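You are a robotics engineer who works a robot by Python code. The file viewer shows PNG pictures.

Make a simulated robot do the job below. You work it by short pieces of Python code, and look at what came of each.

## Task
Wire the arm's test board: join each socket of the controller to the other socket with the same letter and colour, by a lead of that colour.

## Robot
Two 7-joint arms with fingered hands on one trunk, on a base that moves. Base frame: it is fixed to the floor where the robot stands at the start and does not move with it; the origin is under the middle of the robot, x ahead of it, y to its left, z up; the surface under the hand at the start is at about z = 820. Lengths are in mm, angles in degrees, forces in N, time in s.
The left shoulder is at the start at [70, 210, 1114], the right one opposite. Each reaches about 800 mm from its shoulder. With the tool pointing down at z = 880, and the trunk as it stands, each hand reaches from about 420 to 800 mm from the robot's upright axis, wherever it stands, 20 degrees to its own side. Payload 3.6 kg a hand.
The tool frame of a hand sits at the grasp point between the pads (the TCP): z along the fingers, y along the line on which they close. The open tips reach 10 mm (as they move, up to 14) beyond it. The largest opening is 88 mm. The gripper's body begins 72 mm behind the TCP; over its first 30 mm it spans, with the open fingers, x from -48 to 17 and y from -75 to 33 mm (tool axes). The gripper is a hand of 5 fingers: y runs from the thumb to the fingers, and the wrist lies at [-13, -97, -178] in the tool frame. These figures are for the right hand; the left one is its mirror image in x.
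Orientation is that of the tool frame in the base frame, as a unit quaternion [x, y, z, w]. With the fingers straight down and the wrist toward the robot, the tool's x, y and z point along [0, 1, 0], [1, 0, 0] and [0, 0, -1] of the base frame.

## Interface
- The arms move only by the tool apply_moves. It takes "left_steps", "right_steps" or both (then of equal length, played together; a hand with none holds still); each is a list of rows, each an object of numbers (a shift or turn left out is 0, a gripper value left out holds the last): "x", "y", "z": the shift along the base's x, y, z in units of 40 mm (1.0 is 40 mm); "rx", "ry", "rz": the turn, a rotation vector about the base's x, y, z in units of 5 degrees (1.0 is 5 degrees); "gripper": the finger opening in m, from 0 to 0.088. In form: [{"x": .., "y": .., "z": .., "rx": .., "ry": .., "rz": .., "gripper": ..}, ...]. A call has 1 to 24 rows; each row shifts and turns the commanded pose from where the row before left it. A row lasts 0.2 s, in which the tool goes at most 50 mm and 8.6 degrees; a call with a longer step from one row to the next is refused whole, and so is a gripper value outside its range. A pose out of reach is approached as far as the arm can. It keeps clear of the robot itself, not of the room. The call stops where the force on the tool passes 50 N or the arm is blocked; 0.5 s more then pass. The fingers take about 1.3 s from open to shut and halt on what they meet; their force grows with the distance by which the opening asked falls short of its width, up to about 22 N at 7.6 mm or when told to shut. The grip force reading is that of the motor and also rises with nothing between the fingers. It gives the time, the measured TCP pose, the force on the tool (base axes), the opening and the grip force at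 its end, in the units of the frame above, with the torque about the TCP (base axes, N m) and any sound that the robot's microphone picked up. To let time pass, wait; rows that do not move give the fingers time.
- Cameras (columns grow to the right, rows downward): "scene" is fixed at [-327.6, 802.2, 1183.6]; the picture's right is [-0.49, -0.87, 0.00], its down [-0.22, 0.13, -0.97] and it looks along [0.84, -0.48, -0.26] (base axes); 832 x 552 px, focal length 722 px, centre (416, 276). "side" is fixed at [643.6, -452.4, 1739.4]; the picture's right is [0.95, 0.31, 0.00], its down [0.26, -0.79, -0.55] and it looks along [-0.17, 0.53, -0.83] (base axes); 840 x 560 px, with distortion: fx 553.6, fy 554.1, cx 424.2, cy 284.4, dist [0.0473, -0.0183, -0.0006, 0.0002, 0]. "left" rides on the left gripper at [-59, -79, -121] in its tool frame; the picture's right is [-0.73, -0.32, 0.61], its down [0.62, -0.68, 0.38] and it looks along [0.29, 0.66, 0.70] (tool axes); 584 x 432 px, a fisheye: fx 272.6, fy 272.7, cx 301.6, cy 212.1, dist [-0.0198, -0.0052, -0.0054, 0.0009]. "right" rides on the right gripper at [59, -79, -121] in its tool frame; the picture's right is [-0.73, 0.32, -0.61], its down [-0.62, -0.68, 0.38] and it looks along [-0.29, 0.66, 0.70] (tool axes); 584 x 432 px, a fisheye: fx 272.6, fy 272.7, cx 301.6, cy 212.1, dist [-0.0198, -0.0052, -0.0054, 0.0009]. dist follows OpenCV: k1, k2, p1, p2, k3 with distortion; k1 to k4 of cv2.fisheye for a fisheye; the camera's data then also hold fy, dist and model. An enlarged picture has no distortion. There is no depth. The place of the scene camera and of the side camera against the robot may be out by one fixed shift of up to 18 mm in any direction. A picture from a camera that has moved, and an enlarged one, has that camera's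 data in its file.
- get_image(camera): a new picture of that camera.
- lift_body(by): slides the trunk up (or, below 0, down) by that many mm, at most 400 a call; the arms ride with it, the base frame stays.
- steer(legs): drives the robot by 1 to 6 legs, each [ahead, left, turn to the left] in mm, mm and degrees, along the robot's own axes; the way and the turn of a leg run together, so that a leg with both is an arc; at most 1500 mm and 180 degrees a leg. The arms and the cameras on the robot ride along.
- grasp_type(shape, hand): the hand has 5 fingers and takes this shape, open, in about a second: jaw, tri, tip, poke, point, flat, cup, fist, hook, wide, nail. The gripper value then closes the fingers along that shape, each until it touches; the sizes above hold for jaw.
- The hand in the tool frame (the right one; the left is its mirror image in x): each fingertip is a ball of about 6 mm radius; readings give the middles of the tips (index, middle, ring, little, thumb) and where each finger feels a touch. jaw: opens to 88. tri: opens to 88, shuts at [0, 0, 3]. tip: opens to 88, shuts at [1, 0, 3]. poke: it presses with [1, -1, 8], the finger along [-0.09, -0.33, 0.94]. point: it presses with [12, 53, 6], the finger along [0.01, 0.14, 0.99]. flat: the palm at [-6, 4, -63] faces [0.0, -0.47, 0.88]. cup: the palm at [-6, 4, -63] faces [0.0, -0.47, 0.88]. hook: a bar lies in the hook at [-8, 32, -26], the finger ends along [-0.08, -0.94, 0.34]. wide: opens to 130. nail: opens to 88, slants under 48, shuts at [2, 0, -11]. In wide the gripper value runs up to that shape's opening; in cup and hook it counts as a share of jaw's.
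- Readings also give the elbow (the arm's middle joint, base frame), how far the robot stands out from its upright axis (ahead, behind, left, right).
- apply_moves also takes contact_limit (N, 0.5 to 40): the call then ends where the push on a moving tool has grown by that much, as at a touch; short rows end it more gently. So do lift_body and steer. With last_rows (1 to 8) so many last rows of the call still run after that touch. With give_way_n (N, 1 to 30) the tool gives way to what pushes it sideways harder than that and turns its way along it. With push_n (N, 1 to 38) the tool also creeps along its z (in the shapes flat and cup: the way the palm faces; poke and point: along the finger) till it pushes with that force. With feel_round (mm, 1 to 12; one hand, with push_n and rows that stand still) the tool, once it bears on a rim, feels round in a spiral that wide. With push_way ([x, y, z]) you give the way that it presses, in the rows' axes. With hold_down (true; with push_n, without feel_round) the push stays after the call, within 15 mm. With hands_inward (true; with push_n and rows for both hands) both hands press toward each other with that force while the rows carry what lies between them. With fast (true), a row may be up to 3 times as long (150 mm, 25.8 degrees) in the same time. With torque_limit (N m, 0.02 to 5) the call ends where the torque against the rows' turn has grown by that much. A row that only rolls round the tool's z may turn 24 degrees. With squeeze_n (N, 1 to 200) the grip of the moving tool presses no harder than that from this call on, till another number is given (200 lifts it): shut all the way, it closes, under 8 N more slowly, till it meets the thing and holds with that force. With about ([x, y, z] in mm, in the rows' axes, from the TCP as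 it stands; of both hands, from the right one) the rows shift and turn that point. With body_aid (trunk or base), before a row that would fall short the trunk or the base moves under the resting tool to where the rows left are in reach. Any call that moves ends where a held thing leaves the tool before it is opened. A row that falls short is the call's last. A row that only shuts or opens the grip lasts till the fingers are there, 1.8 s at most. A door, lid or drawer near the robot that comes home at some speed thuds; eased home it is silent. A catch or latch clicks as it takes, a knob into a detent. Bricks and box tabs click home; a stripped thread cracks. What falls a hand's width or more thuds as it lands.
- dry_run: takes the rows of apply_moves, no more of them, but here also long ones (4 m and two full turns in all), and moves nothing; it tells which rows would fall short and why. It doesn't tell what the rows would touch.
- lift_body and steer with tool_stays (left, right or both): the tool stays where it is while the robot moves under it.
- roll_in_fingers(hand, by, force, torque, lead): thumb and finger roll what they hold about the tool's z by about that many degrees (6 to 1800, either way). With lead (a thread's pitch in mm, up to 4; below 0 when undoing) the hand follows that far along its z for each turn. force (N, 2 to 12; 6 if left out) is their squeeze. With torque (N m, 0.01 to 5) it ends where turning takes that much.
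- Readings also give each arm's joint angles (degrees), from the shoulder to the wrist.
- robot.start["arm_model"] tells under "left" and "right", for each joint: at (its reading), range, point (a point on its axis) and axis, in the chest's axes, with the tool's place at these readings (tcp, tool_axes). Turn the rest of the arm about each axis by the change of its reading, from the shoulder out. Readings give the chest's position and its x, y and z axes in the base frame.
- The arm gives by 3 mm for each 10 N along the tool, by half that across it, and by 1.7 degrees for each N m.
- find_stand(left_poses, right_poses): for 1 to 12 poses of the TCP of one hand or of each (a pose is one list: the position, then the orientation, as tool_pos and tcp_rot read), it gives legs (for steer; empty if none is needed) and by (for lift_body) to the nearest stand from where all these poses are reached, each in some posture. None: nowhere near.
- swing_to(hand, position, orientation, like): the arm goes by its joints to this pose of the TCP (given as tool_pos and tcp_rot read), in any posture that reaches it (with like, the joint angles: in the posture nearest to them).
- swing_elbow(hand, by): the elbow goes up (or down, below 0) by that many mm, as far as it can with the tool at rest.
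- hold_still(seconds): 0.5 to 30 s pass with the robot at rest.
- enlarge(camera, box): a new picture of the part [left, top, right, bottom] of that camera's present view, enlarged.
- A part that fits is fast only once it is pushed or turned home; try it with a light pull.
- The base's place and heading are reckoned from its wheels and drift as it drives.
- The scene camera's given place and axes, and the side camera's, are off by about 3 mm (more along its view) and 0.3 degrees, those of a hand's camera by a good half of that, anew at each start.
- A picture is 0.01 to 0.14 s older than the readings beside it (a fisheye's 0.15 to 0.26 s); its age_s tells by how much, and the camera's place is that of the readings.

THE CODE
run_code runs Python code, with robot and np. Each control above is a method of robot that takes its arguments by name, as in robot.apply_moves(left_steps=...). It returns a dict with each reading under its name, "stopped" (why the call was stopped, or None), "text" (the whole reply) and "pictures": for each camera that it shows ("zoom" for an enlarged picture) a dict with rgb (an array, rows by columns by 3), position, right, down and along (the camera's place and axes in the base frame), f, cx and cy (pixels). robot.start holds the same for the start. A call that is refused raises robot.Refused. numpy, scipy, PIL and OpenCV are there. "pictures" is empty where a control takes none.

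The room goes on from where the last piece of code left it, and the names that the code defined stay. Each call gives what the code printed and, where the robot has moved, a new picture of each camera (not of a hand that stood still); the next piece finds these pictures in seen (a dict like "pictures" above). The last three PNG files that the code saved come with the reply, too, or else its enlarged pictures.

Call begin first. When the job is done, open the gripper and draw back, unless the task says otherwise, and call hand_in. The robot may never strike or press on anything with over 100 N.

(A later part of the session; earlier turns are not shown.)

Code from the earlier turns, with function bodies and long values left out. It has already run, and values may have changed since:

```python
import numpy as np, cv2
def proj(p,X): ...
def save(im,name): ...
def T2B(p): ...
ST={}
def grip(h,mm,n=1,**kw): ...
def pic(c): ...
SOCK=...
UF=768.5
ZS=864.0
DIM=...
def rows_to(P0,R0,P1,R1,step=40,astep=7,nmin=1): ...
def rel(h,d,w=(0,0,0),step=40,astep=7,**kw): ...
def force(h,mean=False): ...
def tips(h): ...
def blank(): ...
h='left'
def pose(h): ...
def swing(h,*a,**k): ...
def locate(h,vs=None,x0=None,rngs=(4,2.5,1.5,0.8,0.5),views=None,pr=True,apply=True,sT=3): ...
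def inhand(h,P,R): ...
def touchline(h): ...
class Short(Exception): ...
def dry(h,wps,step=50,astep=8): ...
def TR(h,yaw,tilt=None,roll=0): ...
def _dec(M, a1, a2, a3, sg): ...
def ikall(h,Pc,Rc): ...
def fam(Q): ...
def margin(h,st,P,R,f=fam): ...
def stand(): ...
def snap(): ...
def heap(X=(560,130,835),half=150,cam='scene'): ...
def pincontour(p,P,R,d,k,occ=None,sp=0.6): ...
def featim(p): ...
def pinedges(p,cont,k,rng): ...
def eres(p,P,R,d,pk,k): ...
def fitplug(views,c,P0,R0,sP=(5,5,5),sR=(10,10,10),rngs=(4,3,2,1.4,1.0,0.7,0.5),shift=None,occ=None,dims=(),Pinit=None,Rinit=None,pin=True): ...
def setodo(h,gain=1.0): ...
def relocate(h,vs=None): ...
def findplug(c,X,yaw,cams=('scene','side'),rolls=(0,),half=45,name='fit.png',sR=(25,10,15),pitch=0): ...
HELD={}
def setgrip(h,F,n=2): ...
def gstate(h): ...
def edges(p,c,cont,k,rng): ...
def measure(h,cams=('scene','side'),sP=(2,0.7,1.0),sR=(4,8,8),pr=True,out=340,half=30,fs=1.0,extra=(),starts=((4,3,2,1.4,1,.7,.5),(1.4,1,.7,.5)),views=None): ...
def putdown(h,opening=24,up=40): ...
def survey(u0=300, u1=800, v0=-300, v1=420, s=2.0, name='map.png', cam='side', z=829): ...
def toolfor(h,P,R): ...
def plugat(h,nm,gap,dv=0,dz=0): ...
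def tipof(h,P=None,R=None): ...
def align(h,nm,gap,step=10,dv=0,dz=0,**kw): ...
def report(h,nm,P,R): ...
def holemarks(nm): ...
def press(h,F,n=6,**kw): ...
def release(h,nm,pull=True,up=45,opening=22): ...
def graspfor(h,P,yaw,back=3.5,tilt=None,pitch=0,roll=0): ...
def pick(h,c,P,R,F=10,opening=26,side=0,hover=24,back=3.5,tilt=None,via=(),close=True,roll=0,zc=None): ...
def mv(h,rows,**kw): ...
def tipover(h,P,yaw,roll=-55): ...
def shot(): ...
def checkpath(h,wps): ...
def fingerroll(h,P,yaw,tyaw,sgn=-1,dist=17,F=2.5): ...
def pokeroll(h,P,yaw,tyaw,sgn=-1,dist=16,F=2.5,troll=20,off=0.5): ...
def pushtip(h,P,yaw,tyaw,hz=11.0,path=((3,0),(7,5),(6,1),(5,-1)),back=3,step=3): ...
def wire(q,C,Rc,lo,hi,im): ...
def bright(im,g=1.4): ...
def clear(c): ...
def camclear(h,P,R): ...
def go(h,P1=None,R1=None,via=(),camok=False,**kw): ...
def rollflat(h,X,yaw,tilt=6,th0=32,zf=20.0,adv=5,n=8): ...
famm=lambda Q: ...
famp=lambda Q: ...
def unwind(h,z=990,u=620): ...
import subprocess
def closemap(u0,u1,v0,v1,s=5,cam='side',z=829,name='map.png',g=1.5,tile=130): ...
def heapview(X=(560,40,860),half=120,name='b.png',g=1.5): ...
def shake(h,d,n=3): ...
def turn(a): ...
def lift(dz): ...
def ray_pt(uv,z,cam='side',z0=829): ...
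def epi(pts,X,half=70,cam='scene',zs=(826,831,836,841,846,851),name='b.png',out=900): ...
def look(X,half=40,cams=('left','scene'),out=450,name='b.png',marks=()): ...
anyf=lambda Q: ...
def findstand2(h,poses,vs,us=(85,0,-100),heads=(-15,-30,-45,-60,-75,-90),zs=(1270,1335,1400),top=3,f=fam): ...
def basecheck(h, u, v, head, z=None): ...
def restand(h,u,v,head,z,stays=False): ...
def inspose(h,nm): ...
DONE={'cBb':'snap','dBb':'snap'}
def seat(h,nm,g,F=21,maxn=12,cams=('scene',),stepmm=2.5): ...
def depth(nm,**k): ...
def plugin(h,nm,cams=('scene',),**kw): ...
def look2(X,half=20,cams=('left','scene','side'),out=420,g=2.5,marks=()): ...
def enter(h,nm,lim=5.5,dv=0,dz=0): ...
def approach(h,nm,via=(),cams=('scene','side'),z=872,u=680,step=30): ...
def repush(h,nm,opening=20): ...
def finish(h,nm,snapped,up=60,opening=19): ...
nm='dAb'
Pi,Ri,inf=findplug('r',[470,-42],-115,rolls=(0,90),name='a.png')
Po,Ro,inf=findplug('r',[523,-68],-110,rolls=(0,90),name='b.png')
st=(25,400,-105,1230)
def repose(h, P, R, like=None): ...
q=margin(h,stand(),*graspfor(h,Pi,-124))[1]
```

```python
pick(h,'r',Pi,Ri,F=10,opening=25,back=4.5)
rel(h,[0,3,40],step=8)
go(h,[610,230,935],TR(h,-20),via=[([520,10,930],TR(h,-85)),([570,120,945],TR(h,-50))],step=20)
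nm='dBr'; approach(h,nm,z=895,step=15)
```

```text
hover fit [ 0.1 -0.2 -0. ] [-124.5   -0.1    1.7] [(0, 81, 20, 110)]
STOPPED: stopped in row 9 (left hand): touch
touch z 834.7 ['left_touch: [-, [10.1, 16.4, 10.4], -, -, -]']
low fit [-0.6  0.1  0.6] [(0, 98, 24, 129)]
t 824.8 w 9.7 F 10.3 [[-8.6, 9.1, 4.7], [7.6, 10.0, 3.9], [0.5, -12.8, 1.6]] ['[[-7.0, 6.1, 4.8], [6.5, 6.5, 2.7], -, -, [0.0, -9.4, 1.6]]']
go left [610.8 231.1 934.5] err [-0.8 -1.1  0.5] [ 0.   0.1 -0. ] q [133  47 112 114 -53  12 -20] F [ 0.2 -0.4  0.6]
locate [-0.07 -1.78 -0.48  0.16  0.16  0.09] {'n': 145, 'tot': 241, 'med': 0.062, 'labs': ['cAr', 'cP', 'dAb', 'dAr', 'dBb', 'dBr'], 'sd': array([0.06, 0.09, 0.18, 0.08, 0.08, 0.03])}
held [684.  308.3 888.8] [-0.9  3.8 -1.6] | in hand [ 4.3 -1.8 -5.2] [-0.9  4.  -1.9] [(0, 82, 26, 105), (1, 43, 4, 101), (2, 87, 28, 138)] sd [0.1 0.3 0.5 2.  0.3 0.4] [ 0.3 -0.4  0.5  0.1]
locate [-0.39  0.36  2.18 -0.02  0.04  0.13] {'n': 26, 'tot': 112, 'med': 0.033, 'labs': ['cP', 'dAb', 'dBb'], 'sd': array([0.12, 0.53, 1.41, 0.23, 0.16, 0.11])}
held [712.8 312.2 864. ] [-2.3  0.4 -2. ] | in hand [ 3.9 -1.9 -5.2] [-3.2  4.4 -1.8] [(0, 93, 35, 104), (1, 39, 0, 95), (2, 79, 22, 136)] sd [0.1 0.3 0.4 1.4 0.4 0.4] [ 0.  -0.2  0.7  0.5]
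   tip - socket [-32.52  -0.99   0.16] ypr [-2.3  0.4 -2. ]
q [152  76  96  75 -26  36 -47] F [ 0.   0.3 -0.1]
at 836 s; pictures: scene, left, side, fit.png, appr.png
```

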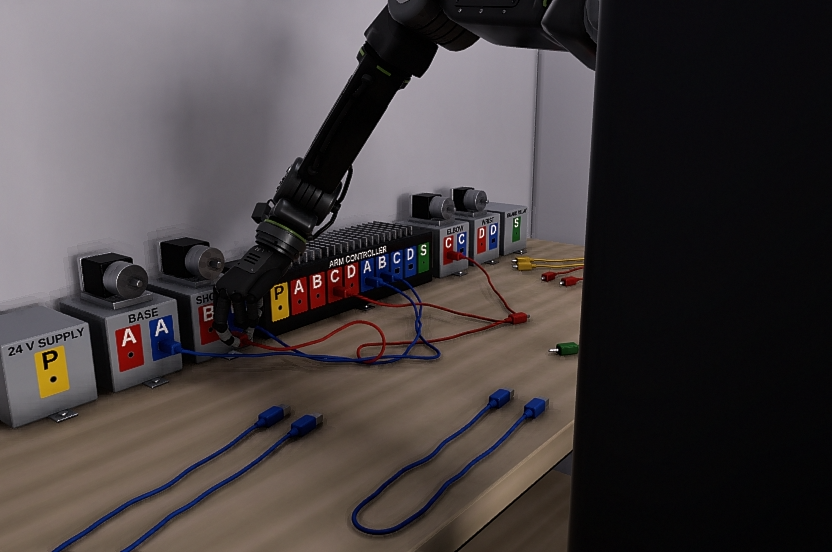

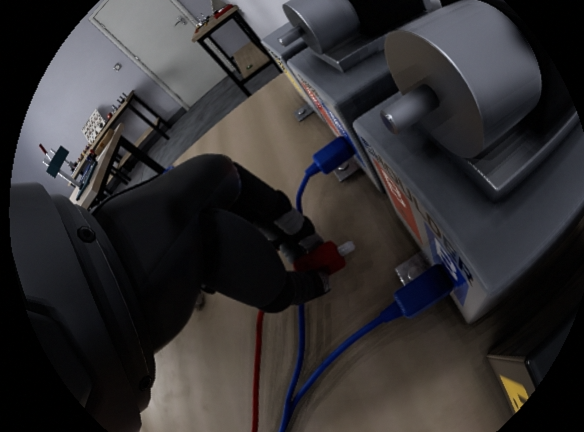

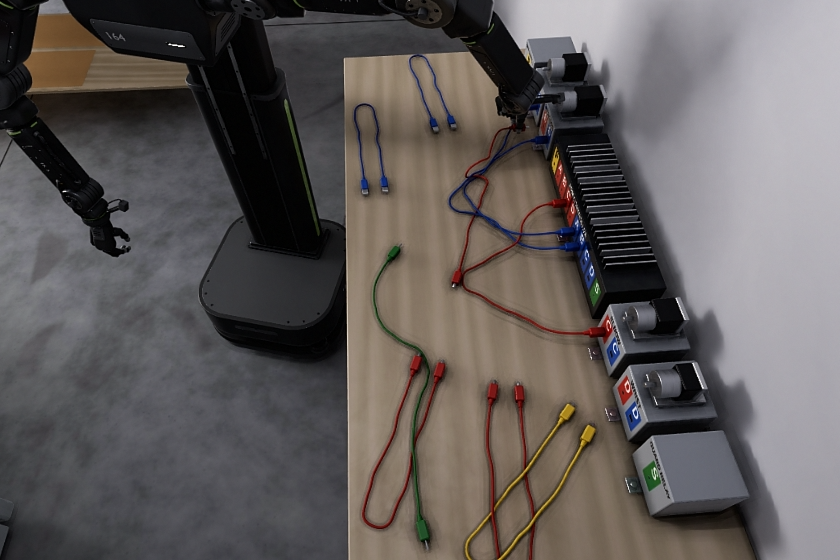

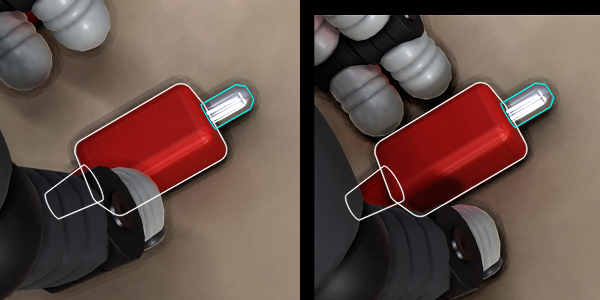

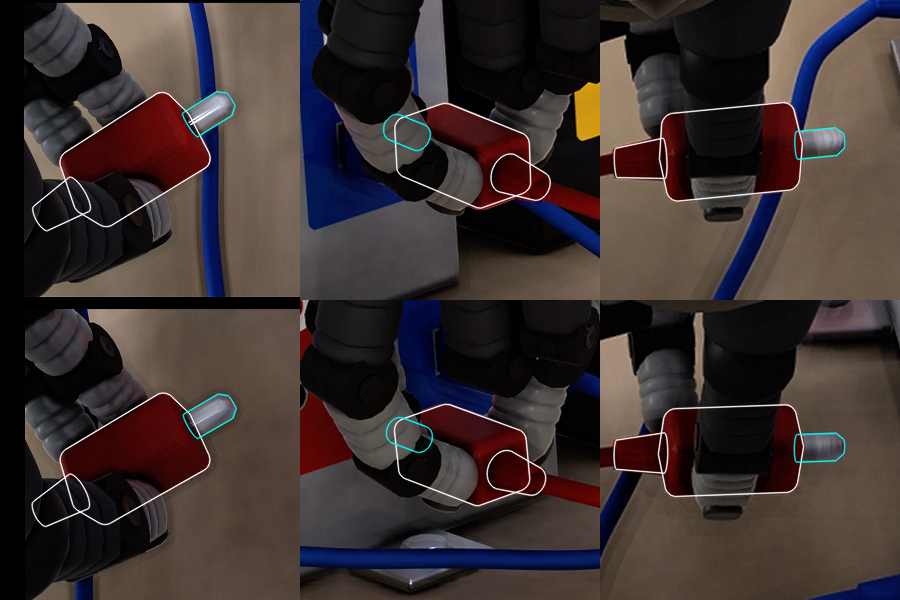

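```python
g,sn=plugin(h,nm,cams=('scene','side'))
print(ST[h+'_joint angles'])
```

```text
tip - socket [-3.27 -0.24  0.1 ] ypr [-0.1 -0.3 -2.8]
STOPPED: stopped in row 14 (left hand): touch
moved [6.7 0.  0.3] F [-2.9  0.1  1. ]
dBr gap 6.27 off [ 0.1 -0.1] [ 0.1  0.2 -4.9] [(0, 37, 0, 83)]  
dBr gap 5.93 off [0.2 0.5] [-0.7 -0.9 -4.2] [(0, 32, 0, 82), (1, 37, 0, 102)]
   F [-7.2 -0.   0.9] tcp u 746.7
dBr gap 4.71 off [-0.3 -0.3] [ 1.4  1.4 -0.7] [(1, 41, 0, 101)]
   F [-7.4 -1.9  1.4] tcp u 749.0
dBr gap 4.23 off [0.3 0.8] [-1.2 -3.4 -5.2] [(0, 25, 0, 80), (1, 31, 0, 102)]
   F [-4.7 -0.5  0. ] tcp u 751.5
dBr gap 0.65 off [-0.4  0.3] [ 1.3 -1.1 -2.4] [(0, 20, 0, 83), (1, 38, 0, 103)]
   F [-11.4   0.6  -0.9] tcp u 753.5
dBr gap 0.59 off [-0.5  0.4] [ 0.9 -0.3 -3.4] [(0, 30, 0, 83), (1, 39, 0, 102)]
   F [-13.6   0.7  -3.2] tcp u 755.6
dBr gap 0.54 off [-0.3  0.4] [ 0.4 -0.4 -3.2] [(0, 34, 0, 83), (1, 40, 0, 102)]
   F [-17.1   0.2  -1.2] tcp u 756.7
dBr gap 0.75 off [-0.6  0.2] [ 1.5  0.6 -3.6] [(0, 37, 0, 86), (1, 49, 0, 102)]
   F [-19.6  -0.3  -3.5] tcp u 753.7
dBr gap 0.79 off [ 0.  -0.1] [-0.9  1.2 -2.6] [(0, 37, 0, 82), (1, 46, 0, 102)]
   F [-23.3   3.7  -4. ] tcp u 754.5
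NO SNAP
[154.1, 85.7, 93.0, 52.1, -18.2, 50.6, -55.8]
at 852 s; pictures: scene, left, side, held.png
```

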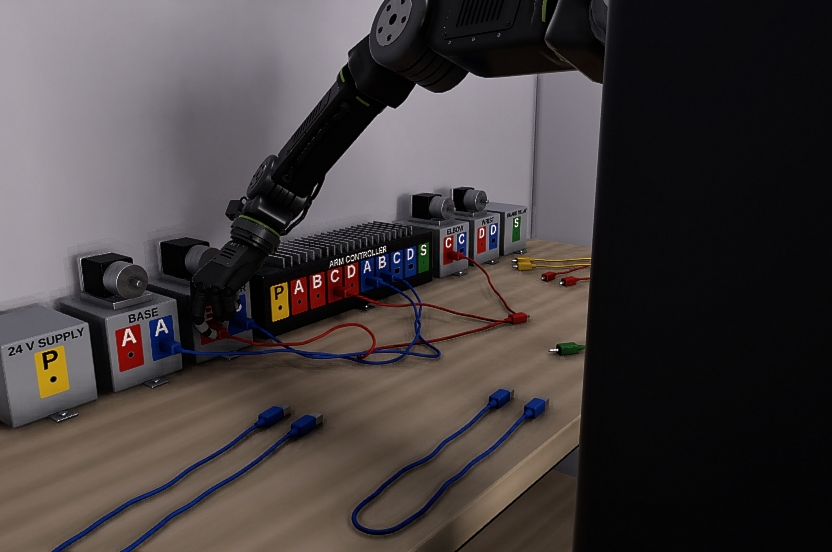

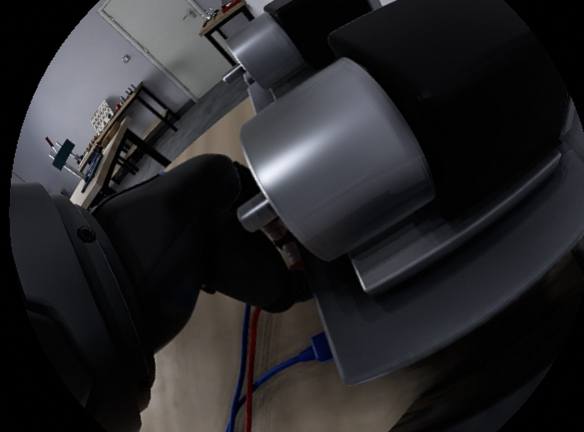

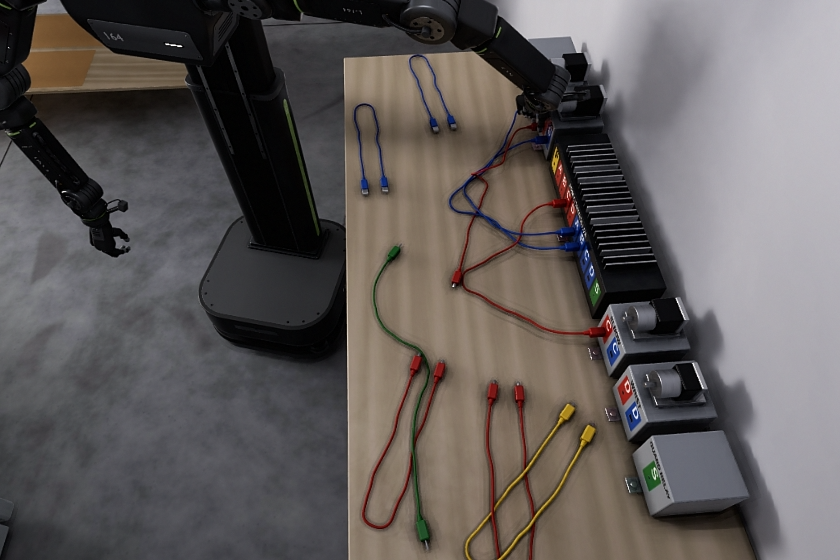

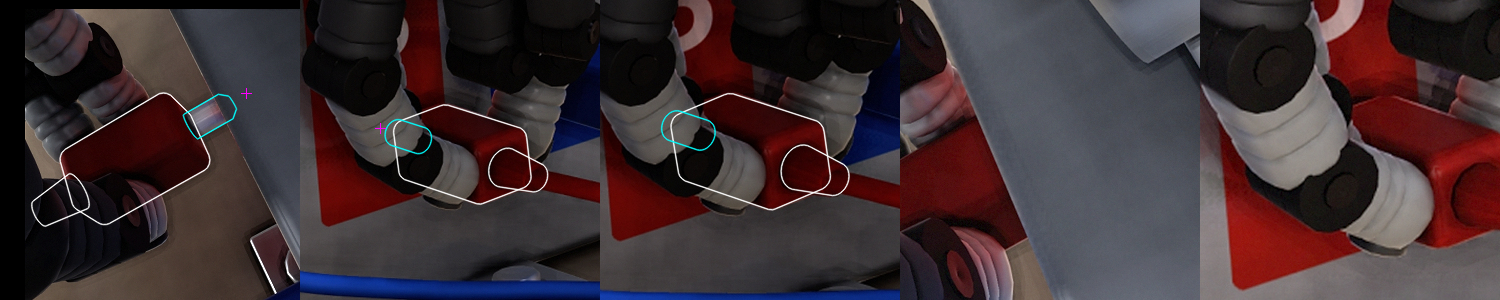

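```python
rel(h,[-6,0,0],step=1.5); print(force(h))
for i in range(8):
    f=force(h)[0]
    if f>4: break
    rel(h,[-1.2,0,0],step=0.6)
mv(h,[{}]*3); print('pull',force(h,True).round(1)); g,im=depth(nm,cams=('scene','side'),g0=(0,2,4),out=300); save(im,'b.png')
for i in range(6):
    r=rel(h,[2,0,0],step=0.7,contact_limit=12); f=force(h); print(f.round(1))
    if f[0]<-11: break
finish(h,nm,True); DONE[nm]='pulltest'
print(subprocess.run("cd /workdir; grep -n 'def zoomat' -A8 lib*.py | tail -22",shell=True,capture_output=True,text=True).stdout)
```

```text
[-11.19   2.99  -3.  ]
pull [ 6.5  2.2 -0.4]
dBr gap 2.3 off [-0.4 -0.4] [ 0.8  2.4 -2.7] [(0, 41, 0, 84), (1, 49, 0, 102)]
[4.6 1.4 0.2]
[ 3.   2.1 -1.3]
[-0.5  3.  -1.4]
[-2.   3.   0.2]
[-5.6  3.3  1. ]
[-8.6  3.7  0.3]
dBr gap 2.25 off [-1.1  0.1] [ 3.5  0.4 -0.3] [(0, 33, 0, 85), (1, 75, 0, 102)]
lib4.py:59:def zoomat(c,X,half,base=None):
lib4.py-60-    # enlarged picture round table point X ; half = half width in px of the plain picture
lib4.py-61-    b=base or pic(c); H,W=b['rgb'].shape[:2]; uv=proj(b,T2B(X)); hh=half*H/W
lib4.py-62-    cx=np.clip(uv[0],half,W-half); cy=np.clip(uv[1],hh,H-hh)
lib4.py-63-    return robot.enlarge(camera=c,box=[int(round(cx-half)),int(round(cy-hh)),int(round(cx+half)),int(round(cy+hh))])['pictures']['zoom']
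at 871 s; pictures: scene, left, side, b.png, done.png
```

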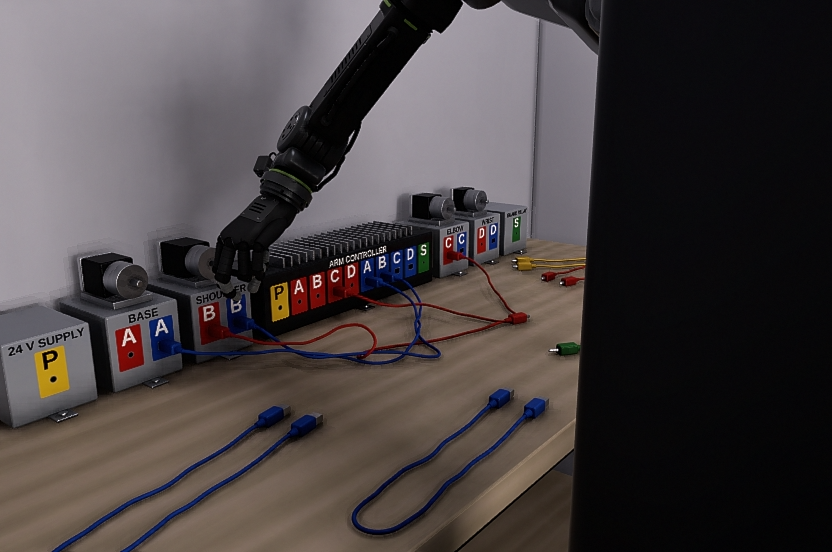

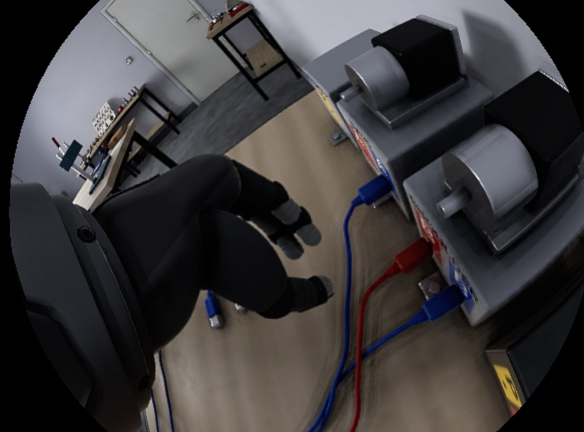

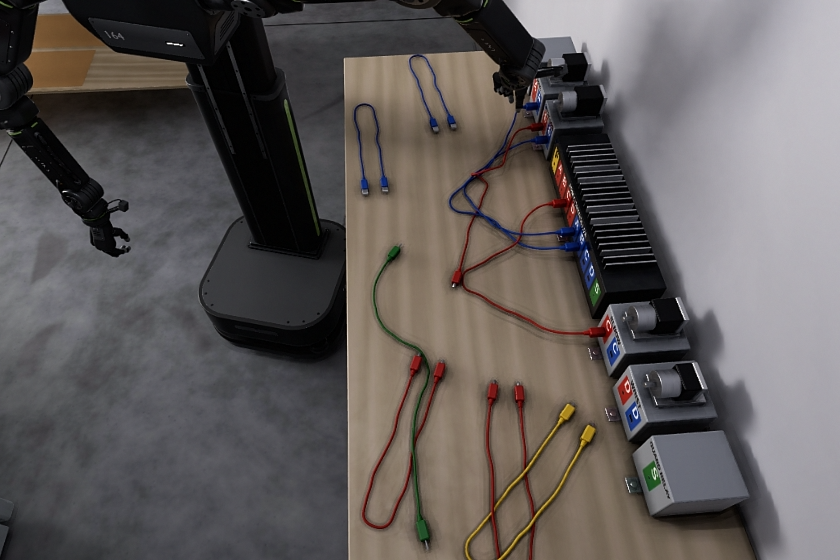

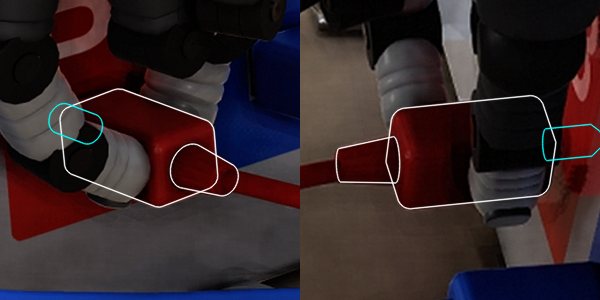

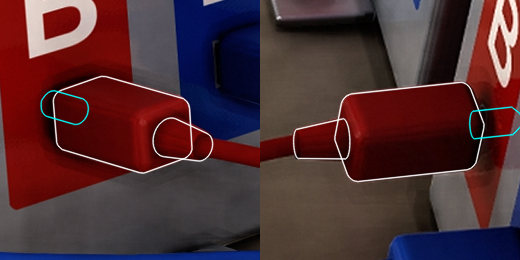

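```python
open('/workdir/lib32.py','w').write('''
HEARD=[]
def _listen(r,where):
    for l in (r.get('text') or '').split('\\n'):
        if 'heard' in l: HEARD.append((ST.get('time'),where,l)); 
    return r
def zoomat(c,X,half,base=None):
    b=base or pic(c); H,W=b['rgb'].shape[:2]; uv=proj(b,T2B(X)); hh=half*H/W
    cx=np.clip(uv[0],half,W-half); cy=np.clip(uv[1],hh,H-hh); n=len(HEARD)
    r=_listen(robot.enlarge(camera=c,box=[int(round(cx-half)),int(round(cy-hh)),int(round(cx+half)),int(round(cy+hh))]),'zoom')
    if len(HEARD)>n: print('  >> (between moves)',HEARD[-1][2])
    return r['pictures']['zoom']
def upd(r):
    for k,v in r.items():
        if k not in ('pictures','text'): ST[k]=v
    ST['text']=r.get('text'); return _listen(r,'move')
def seat(h,nm,g,F=21,maxn=12,cams=('scene',),stepmm=2.5,Fend=14):
    ims=[]; n0=len(HEARD); setgrip(h,F); regr=0; home=0
    for i in range(maxn):
        snapped=any('snap' in x[2] or 'click' in x[2] for x in HEARD[n0:])
        f=-force(h)[0]; front=tips(h)[0][0]+6-0.25*max(f,0)
        if front>UF-1.0 and g>1.2 and regr<2:
            print('regrip; index front at',front.round(1)); regr+=1
            rel(h,[-max(0,f)*0.45,0,0]); grip(h,17.5,n=2); g,im=depth(nm,cams=cams,g0=(g,max(g-2,0),g+2),out=300)
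            rel(h,[(UF-g-DIM['b']['L']/2)-5.5-pose(h)[0][0],0,0],step=3); setgrip(h,F)
        r=mv(h,rows_to(np.zeros(3),np.eye(3),np.array([stepmm if f<12 else 1.5,0,0.]),np.eye(3),0.7)+[{}],contact_limit=12)
        f=force(h); g,im=depth(nm,cams=cams,g0=(max(g-2,0),g,0),out=300); ims.append(im); print('   F',f.round(1),'tcp u',pose(h)[0][0].round(1))
        snapped=any('snap' in x[2] or 'click' in x[2] for x in HEARD[n0:]); home=home+1 if g<1.0 else 0
        if (snapped and g<1.2 and f[0]<-Fend) or (home>=3 and f[0]<-16) or f[0]<-21 or np.hypot(f[1],f[2])>9: break
    save(np.hstack([im[:,:300] for im in ims[-4:]]),'seat.png'); return g,snapped
def repush(h,nm,opening=18,g=1.0,cams=('scene','side')):
    v=SOCK[nm][0]; G=np.array([UF-g-DIM['b']['L']/2-5.0,v,ZS+4.8]); tight=any(20<SOCK[k][0]-v<42 for k in DONE); dv=-0.7 if tight else 0
    go(h,[685,v,900],TR(h,0),q=True); relocate(h)
    if abs(ST[h+'_gripper_width']-opening)>1.5: grip(h,opening)
    go(h,G+[-3,dv,22],TR(h,0),step=15,q=True,camok=True)
    r=go(h,G+[0,dv,1 if tight else 0],TR(h,0),step=2.5,q=True,camok=True,contact_limit=3,check=False)
    if r['stopped']: print(touchline(h),force(h)); save(look2([UF-14,v,ZS],half=35,cams=('left','scene'),out=350,g=1.8),'b.png'); raise Short('touched')
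    g,sn=seat(h,nm,g,cams=cams,stepmm=2); return g,sn
''')
exec(open('/workdir/lib32.py').read())
g,sn=repush(h,'dBr',opening=21,g=2.2); print(g,sn,HEARD)
if g<1.1: finish(h,'dBr',sn)
```

```text
locate [ 1.76 -0.27  1.64  0.3   0.18 -0.06] {'n': 122, 'tot': 255, 'med': 0.088, 'labs': ['cAr', 'cP', 'dAb', 'dAr', 'dBb', 'dBr'], 'sd': array([0.08, 0.12, 0.23, 0.13, 0.12, 0.03])}
dBr gap -2.77 off [ 0. -0.] [-0.6  1.   1. ] [(0, 19, 0, 84)]
   F [-11.1   6.4   0.5] tcp u 744.1
dBr gap -1.25 off [0.2 0.4] [ 1.1  0.1 -1.5] [(0, 17, 0, 83), (1, 5, 0, 101)]
   F [-15.    4.2   0.5] tcp u 744.9
dBr gap -1.17 off [0.3 0.4] [ 1.   0.2 -1.2] [(0, 18, 0, 83), (1, 5, 0, 101)]
   F [-17.1   3.3  -0.2] tcp u 745.5
-1.1677244269228595 False []
dBr gap 0.76 off [0.4 0.6] [-1.2 -1.7 -1.1] [(0, 27, 0, 82), (1, 64, 0, 101)]
at 887 s; pictures: scene, left, side, seat.png, done.png
```

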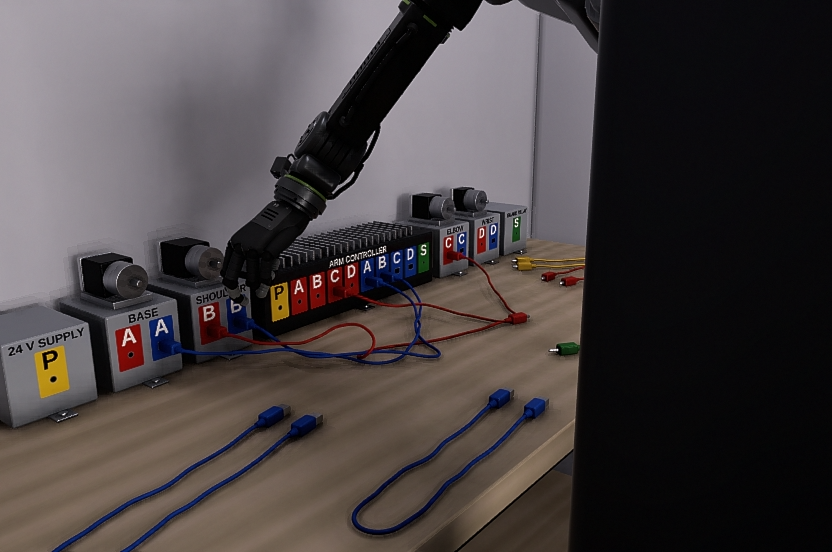

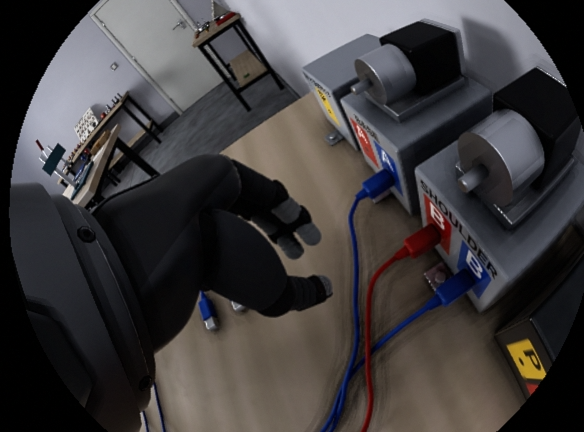

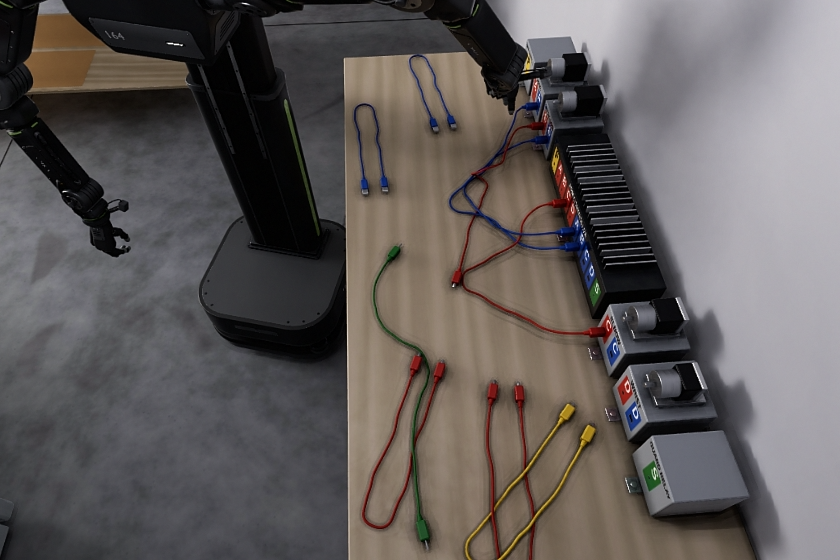

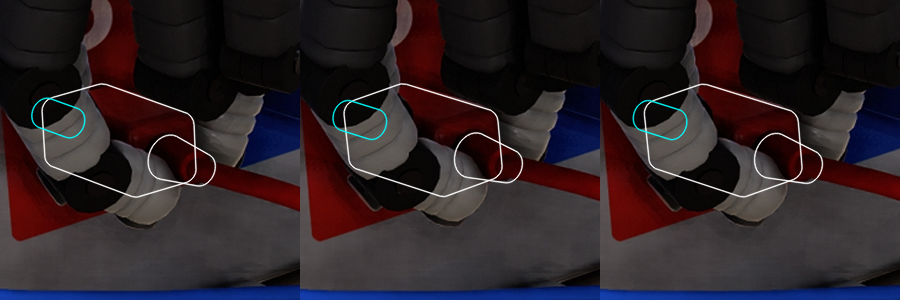

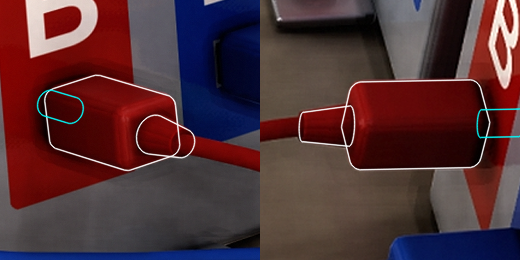

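```python
nm='dBr'; v=SOCK[nm][0]; G=np.array([UF-0.5-DIM['b']['L']/2-3.5,v,ZS+4.8])
go(h,[685,v,895],TR(h,0),q=True); relocate(h); grip(h,22)
go(h,G+[-3,0,22],TR(h,0),step=15,q=True,camok=True)
r=go(h,G,TR(h,0),step=2.5,q=True,camok=True,contact_limit=3,check=False)
setgrip(h,20); gstate(h); print(force(h)); ims=[]
for i in range(7):
    r=rel(h,[-2.5,0,0],step=0.7,contact_limit=12); f=force(h); g,im=depth(nm,cams=('scene','side'),g0=(0,2,4,6),out=250); ims.append(im); print('   F',f.round(1),pose(h)[0].round(1))
    if g>5: break
save(np.vstack(ims[-2:]),'b.png'); print(HEARD)
```

```text
locate [-1.99  0.06  3.47  0.14  0.1  -0.04] {'n': 138, 'tot': 245, 'med': 0.061, 'labs': ['cAr', 'cP', 'dAb', 'dAr', 'dBb', 'dBr'], 'sd': array([0.07, 0.11, 0.19, 0.09, 0.09, 0.03])}
t 893.0 w 9.6 F 20.2 [[-8.7, 10.8, 2.3], [5.9, 10.4, 3.3], [-0.4, -11.1, 2.4]] ['[[-7.3, 7.8, 2.5], [5.7, 7.2, 2.8], -, -, [0.2, -7.1, 2.5]]']
[-0.8  -0.65 -0.1 ]
dBr gap 0.84 off [0.3 0. ] [-0.8 -0.3 -1.7] [(0, 26, 0, 83), (1, 35, 0, 101)]
   F [ 3.7 -1.8 -1.1] [748.9 312.2 868.8]
dBr gap 1.11 off [0.1 0. ] [ 0.3 -0.4 -1.6] [(0, 23, 0, 85), (1, 36, 0, 101)]
   F [ 9.  -1.7  1.4] [746.9 312.1 868.8]
dBr gap 2.47 off [0.2 0.3] [-0.4 -0.7  0.5] [(0, 22, 0, 83), (1, 39, 0, 101)]
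   F [ 9.2 -2.1  0.5] [749.  311.2 870. ]
  >> heard: pop
dBr gap 10.67 off [0.8 0.5] [-1.8  0.  -3.6] [(0, 15, 0, 82), (1, 33, 0, 103)]
   F [0.5 0.2 0. ] [742.5 313.3 867.9]
[(897.9, 'move', 'heard: pop')]
at 898 s; pictures: scene, left, side, b.png
```

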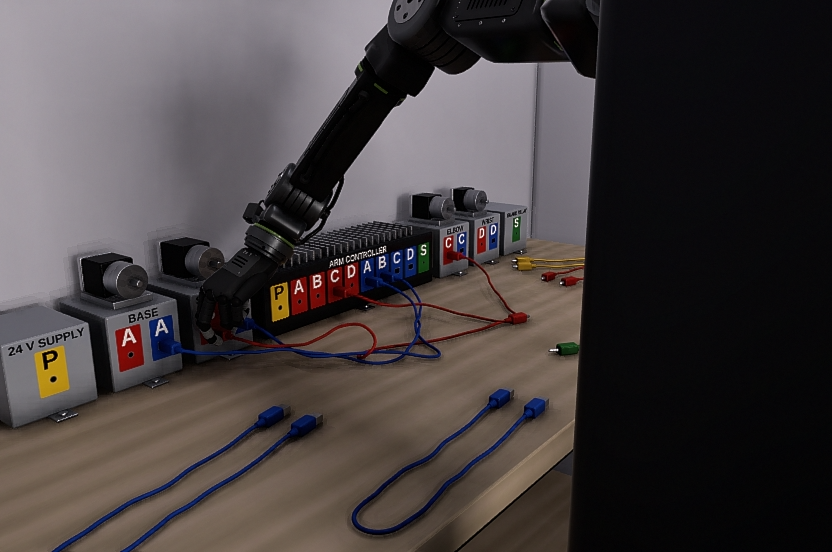

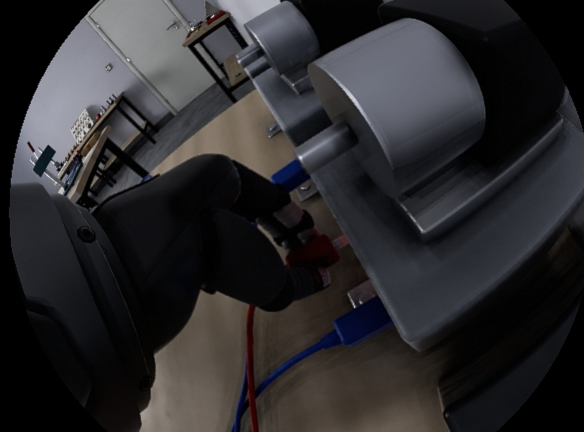

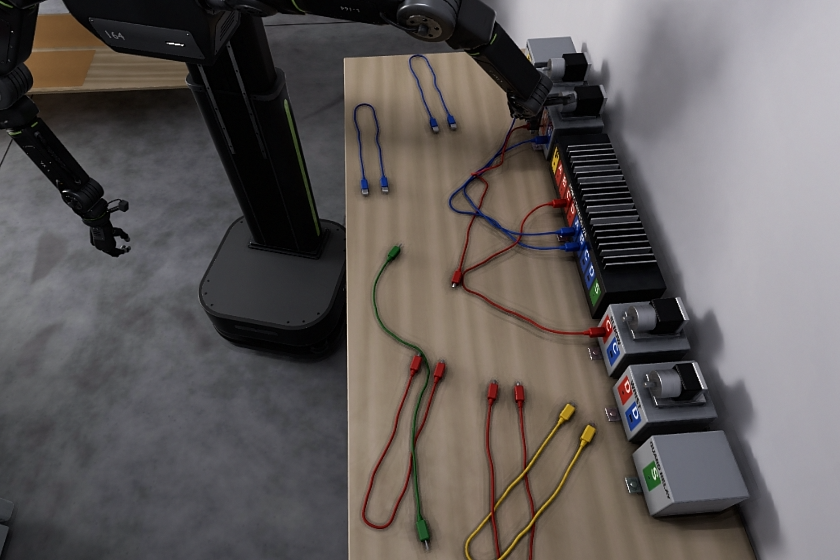

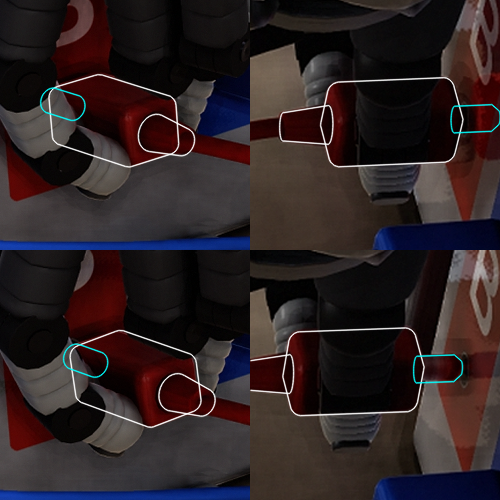

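```python
setgrip(h,10); P0=np.array([UF-10.7-13.7,v+0.8,ZS+0.5]); HELD[h]=dict(c='r',ih=inhand(h,P0,np.eye(3)))
rel(h,[-25,0,0],step=8)
approach(h,nm,z=876,u=685,step=15)
g,sn=plugin(h,nm,cams=('scene','side')); print(HEARD)
```

```text
locate [ 2.54  0.43 -3.37 -0.09 -0.03 -0.09] {'n': 124, 'tot': 206, 'med': 0.041, 'labs': ['cP', 'dAb', 'dAr', 'dBb', 'dBr'], 'sd': array([0.06, 0.08, 0.17, 0.1 , 0.1 , 0.03])}
held [689.7 313.6 871.9] [ 0.   1.  -0.7] | in hand [ 2.1  0.7 -1. ] [ 0.2  1.  -0.6] [(0, 72, 24, 103), (1, 38, 3, 100), (2, 74, 17, 136)] sd [0.1 0.3 0.5 1.8 0.5 0.5] [-0.9 -0.2  1.4  0. ]
locate [-0.75  2.05  0.18 -0.03 -0.01  0.03] {'n': 9, 'tot': 92, 'med': 0.064, 'labs': ['dBb', 'dBr'], 'sd': array([0.77, 0.57, 2.86, 0.25, 0.25, 0.23])}
held [713.3 312.2 864. ] [-0.3  0.7 -2. ] | in hand [ 2.2  0.7 -0.9] [-0.2  1.6 -1.9] [(0, 92, 37, 102), (1, 35, 0, 98), (2, 74, 19, 135)] sd [0.1 0.3 0.4 1.8 0.4 0.4] [-2.1 -0.4  3.7 -0.2]
   tip - socket [-31.96  -0.2    0.3 ] ypr [-0.3  0.7 -2. ]
q [136  75 108  78 -23  30 -45] F [ 0.5 -0.3 -0.1]
   tip - socket [-2.79  0.19 -0.28] ypr [ 1.3 -1.8 -1.7]
moved [11.1  0.1 -0.1] F [-4.4  0.3 -0.7]
dBr gap 7.29 off [-0.  0.] [ 0.2 -0.2 -3. ] [(0, 33, 0, 83)]  
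dBr gap 6.01 off [-0.3 -0. ] [ 0.2  0.9 -2.2] [(0, 34, 0, 83), (1, 46, 0, 103)]
   F [-6.7  0.2 -1. ] tcp u 753.5
dBr gap 5.2 off [-0.4  0.2] [ 0.9 -0.2 -2.6] [(0, 27, 0, 83), (1, 42, 0, 102)]
   F [-9.7 -0.8 -0.5] tcp u 755.4
  >> heard: snap
dBr gap 0.79 off [-0.2  0.2] [-0.1  0.4 -3.4] [(0, 30, 0, 82), (1, 35, 0, 103)]
   F [-9.  -0.1  0.4] tcp u 757.6
dBr gap 0.39 off [-0.1  0.2] [-0.6  0.7 -4.1] [(0, 38, 0, 83), (1, 37, 0, 103)]
   F [-12.1   0.5   0.1] tcp u 759.6
dBr gap 0.46 off [-0.2  0.2] [-0.2  0.7 -5.6] [(0, 36, 0, 82), (1, 41, 0, 102)]
   F [-13.7   0.5   0.3] tcp u 760.7
dBr gap 0.39 off [-0.2  0.2] [-0.5  0.7 -5.4] [(0, 39, 0, 82), (1, 34, 0, 102)]
   F [-15.4   0.8  -0.1] tcp u 761.7
dBr gap 0.78 off [-0.5 -0. ] [ 1.8  0.7 -2.4] [(0, 29, 0, 85), (1, 67, 0, 102)]
[(897.9, 'move', 'heard: pop'), (911.5, 'move', 'heard: snap')]
at 922 s; pictures: scene, left, side, held.png, seat.png, done.png
```

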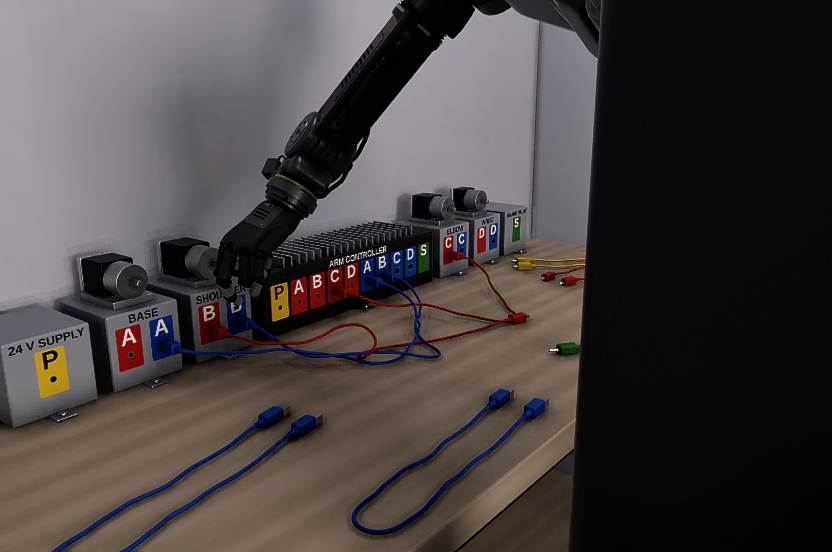

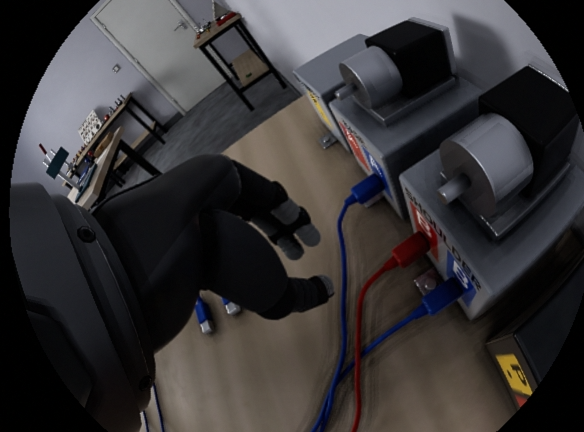

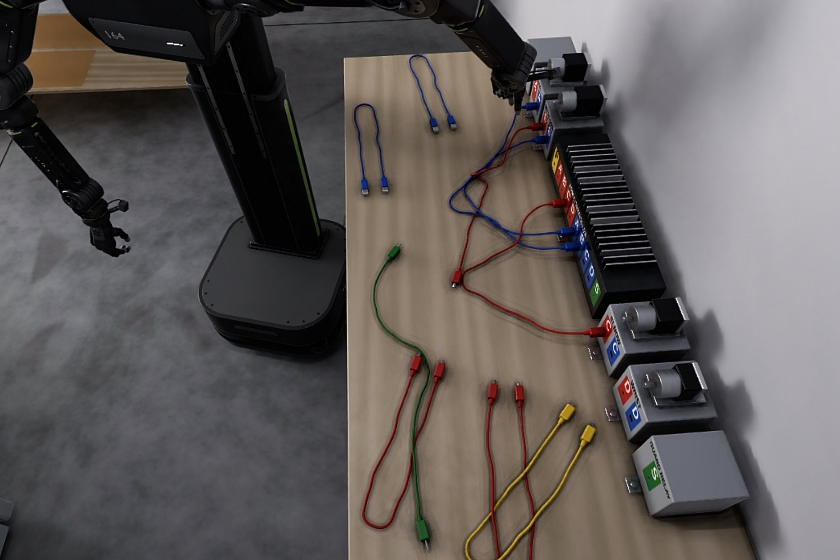

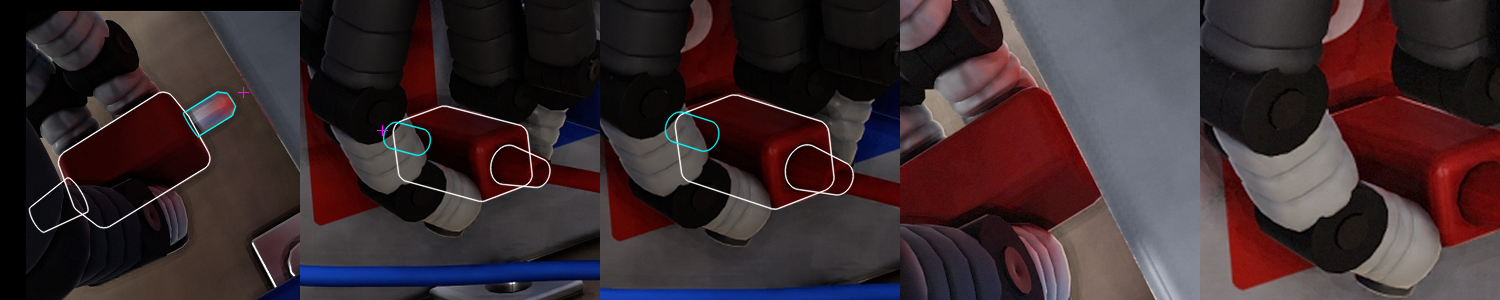

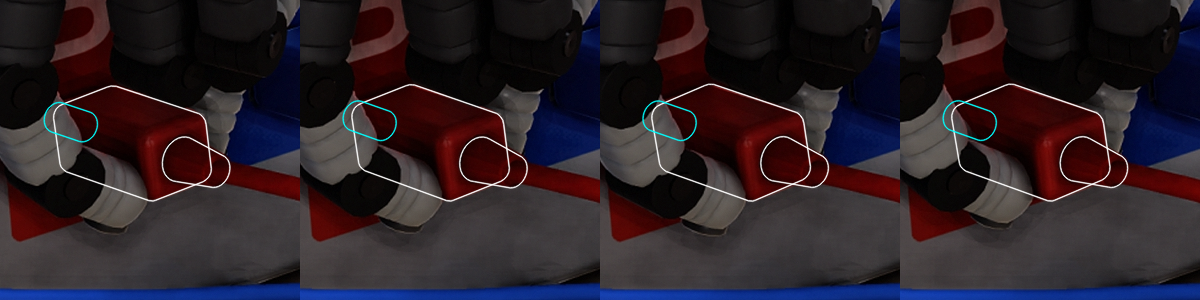

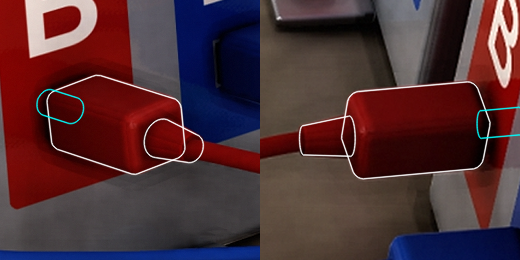

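```python
open('/workdir/lib33.py','w').write('''
def pinch(h,X,yaw,via=(),opening=10,tilt=8,table=True):
    X=np.array(X,float)
    if abs(ST[h+'_gripper_width']-opening)>2: grip(h,opening,squeeze_n=8)
    go(h,[X[0],X[1],X[2]+28],TR(h,yaw,tilt),via=via,q=True)
    a=look(X,half=35,cams=('left','scene'),out=300,marks=[X],name=None)
    if table:
        go(h,[X[0],X[1],842],TR(h,yaw,tilt),step=6,check=False,q=True,contact_limit=3)
        r=rel(h,[0,0,-12],step=1,contact_limit=2); print(pose(h)[0].round(1),touchline(h)); rel(h,[0,0,0.6])
    else: go(h,X+[0,0,1.5],TR(h,yaw,tilt),step=4,contact_limit=2,check=False,q=True)
    grip(h,2,n=2,squeeze_n=4); gstate(h)
    b=look(X,half=35,cams=('left','scene'),out=300,name=None); save(np.hstack([a,b]),'pinch.png'); return pose(h)[0]
def unpinch(h,up=45):
    grip(h,12,n=2,squeeze_n=10); rel(h,[0,0,up],step=10)
''')
exec(open('/workdir/lib33.py').read())
Po,Ro,inf=findplug('r',[524,-70],-112,rolls=(0,),name='a.png')
go(h,[600,100,960],TR(h,-50)); print(ST[h+'_joint angles'])
q=margin(h,stand(),*graspfor(h,Po,-110))[1]
repose(h,[540,-20,960],TR(h,-105),like=q)
closemap(470,600,-130,60,s=3.5,tile=190);
```

```text
plug [524.6 -67.8 829.3] [-111.9   -0.3    2.9] [(0, 62, 21, 114), (1, 109, 27, 132)] [ 0.1 -0.1  0.  -0. ]
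go left [600.5  99.5 959.7] err [-0.5  0.5  0.3] [ 0.1  0.  -0. ] q [122  30 120 114 -25   0 -58] F [-0.1  0.4 -0.1]
[121.9, 30.2, 119.7, 114.4, -25.4, 0.3, -58.2]
repose to [ 70.   6. 117.  99. -29. -46. -44.] margin 27
swing left None [538.9 -19.9 960.9] [ 88   7 108 118 -44 -54 -48]
at 926 s; pictures: scene, left, side, a.png, map.png
```

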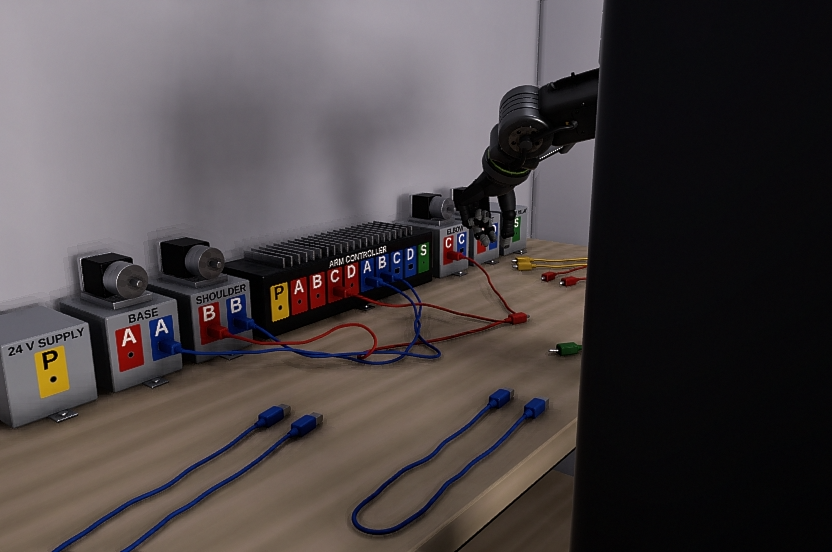

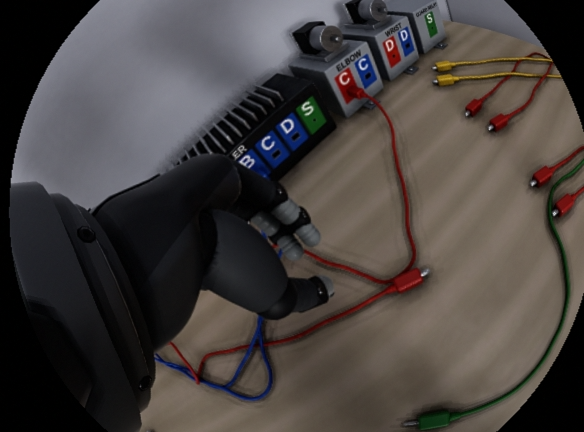

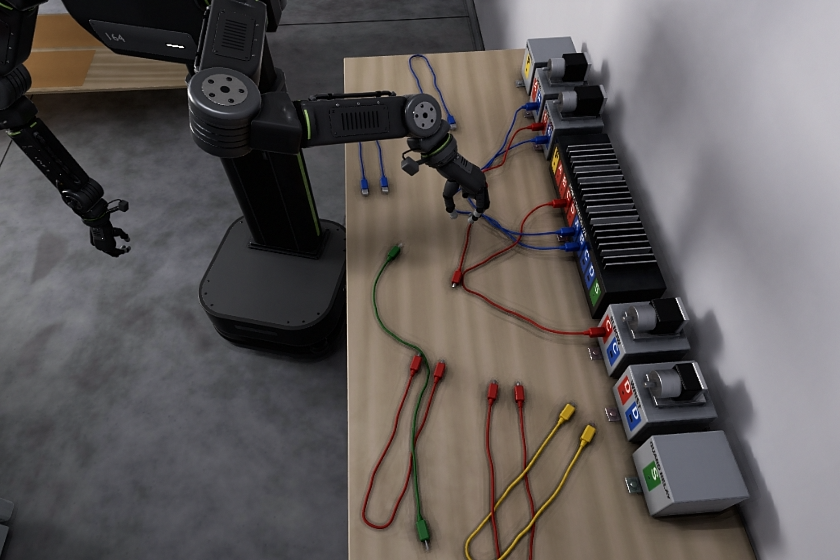

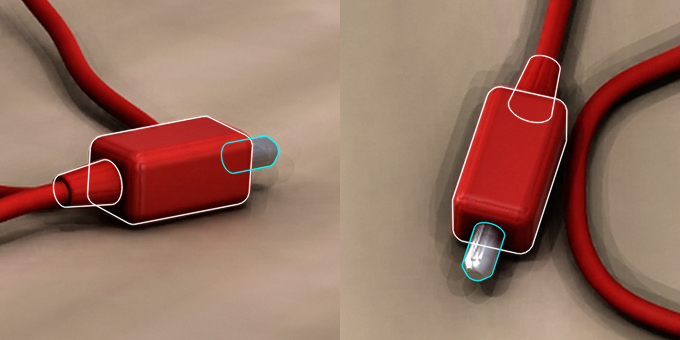

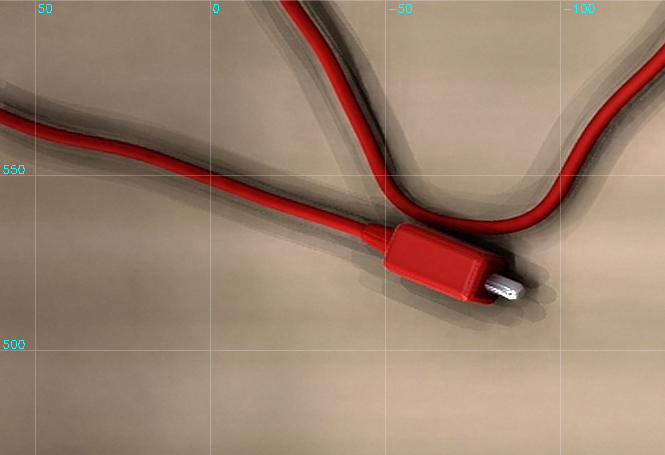

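```python
P0=pinch(h,[538.7,-27.5,829],-109)
go(h,P0+[-25,8,0.5],TR(h,-92,8),step=5,check=False,q=True,contact_limit=3)
go(h,P0+[-48,22,0.5],TR(h,-75,8),step=5,check=False,q=True,contact_limit=3)
unpinch(h); grip(h,25)
Po,Ro,inf=findplug('r',[503,-42],-72,rolls=(0,90),cams=('scene','left'),name='a.png')
```

```text
STOPPED: stopped in row 11 (left hand): touch
[541.  -28.4 833.7] ['left_touch: [-, [11.6, 8.9, 10.3], -, -, -]']
t 934.9 w 5.2 F 4.0 [[-8.2, 7.2, 2.3], [7.5, 6.7, 3.0], [-0.1, -4.9, 1.6]] []
plug [499.7 -42.4 828.9] [-48.8  -1.1  78.6] [(0, 12, 0, 98), (1, 112, 25, 136)] [-1.5 -0.7  0.5  0.6]
at 942 s; pictures: scene, left, side, pinch.png, a.png
```

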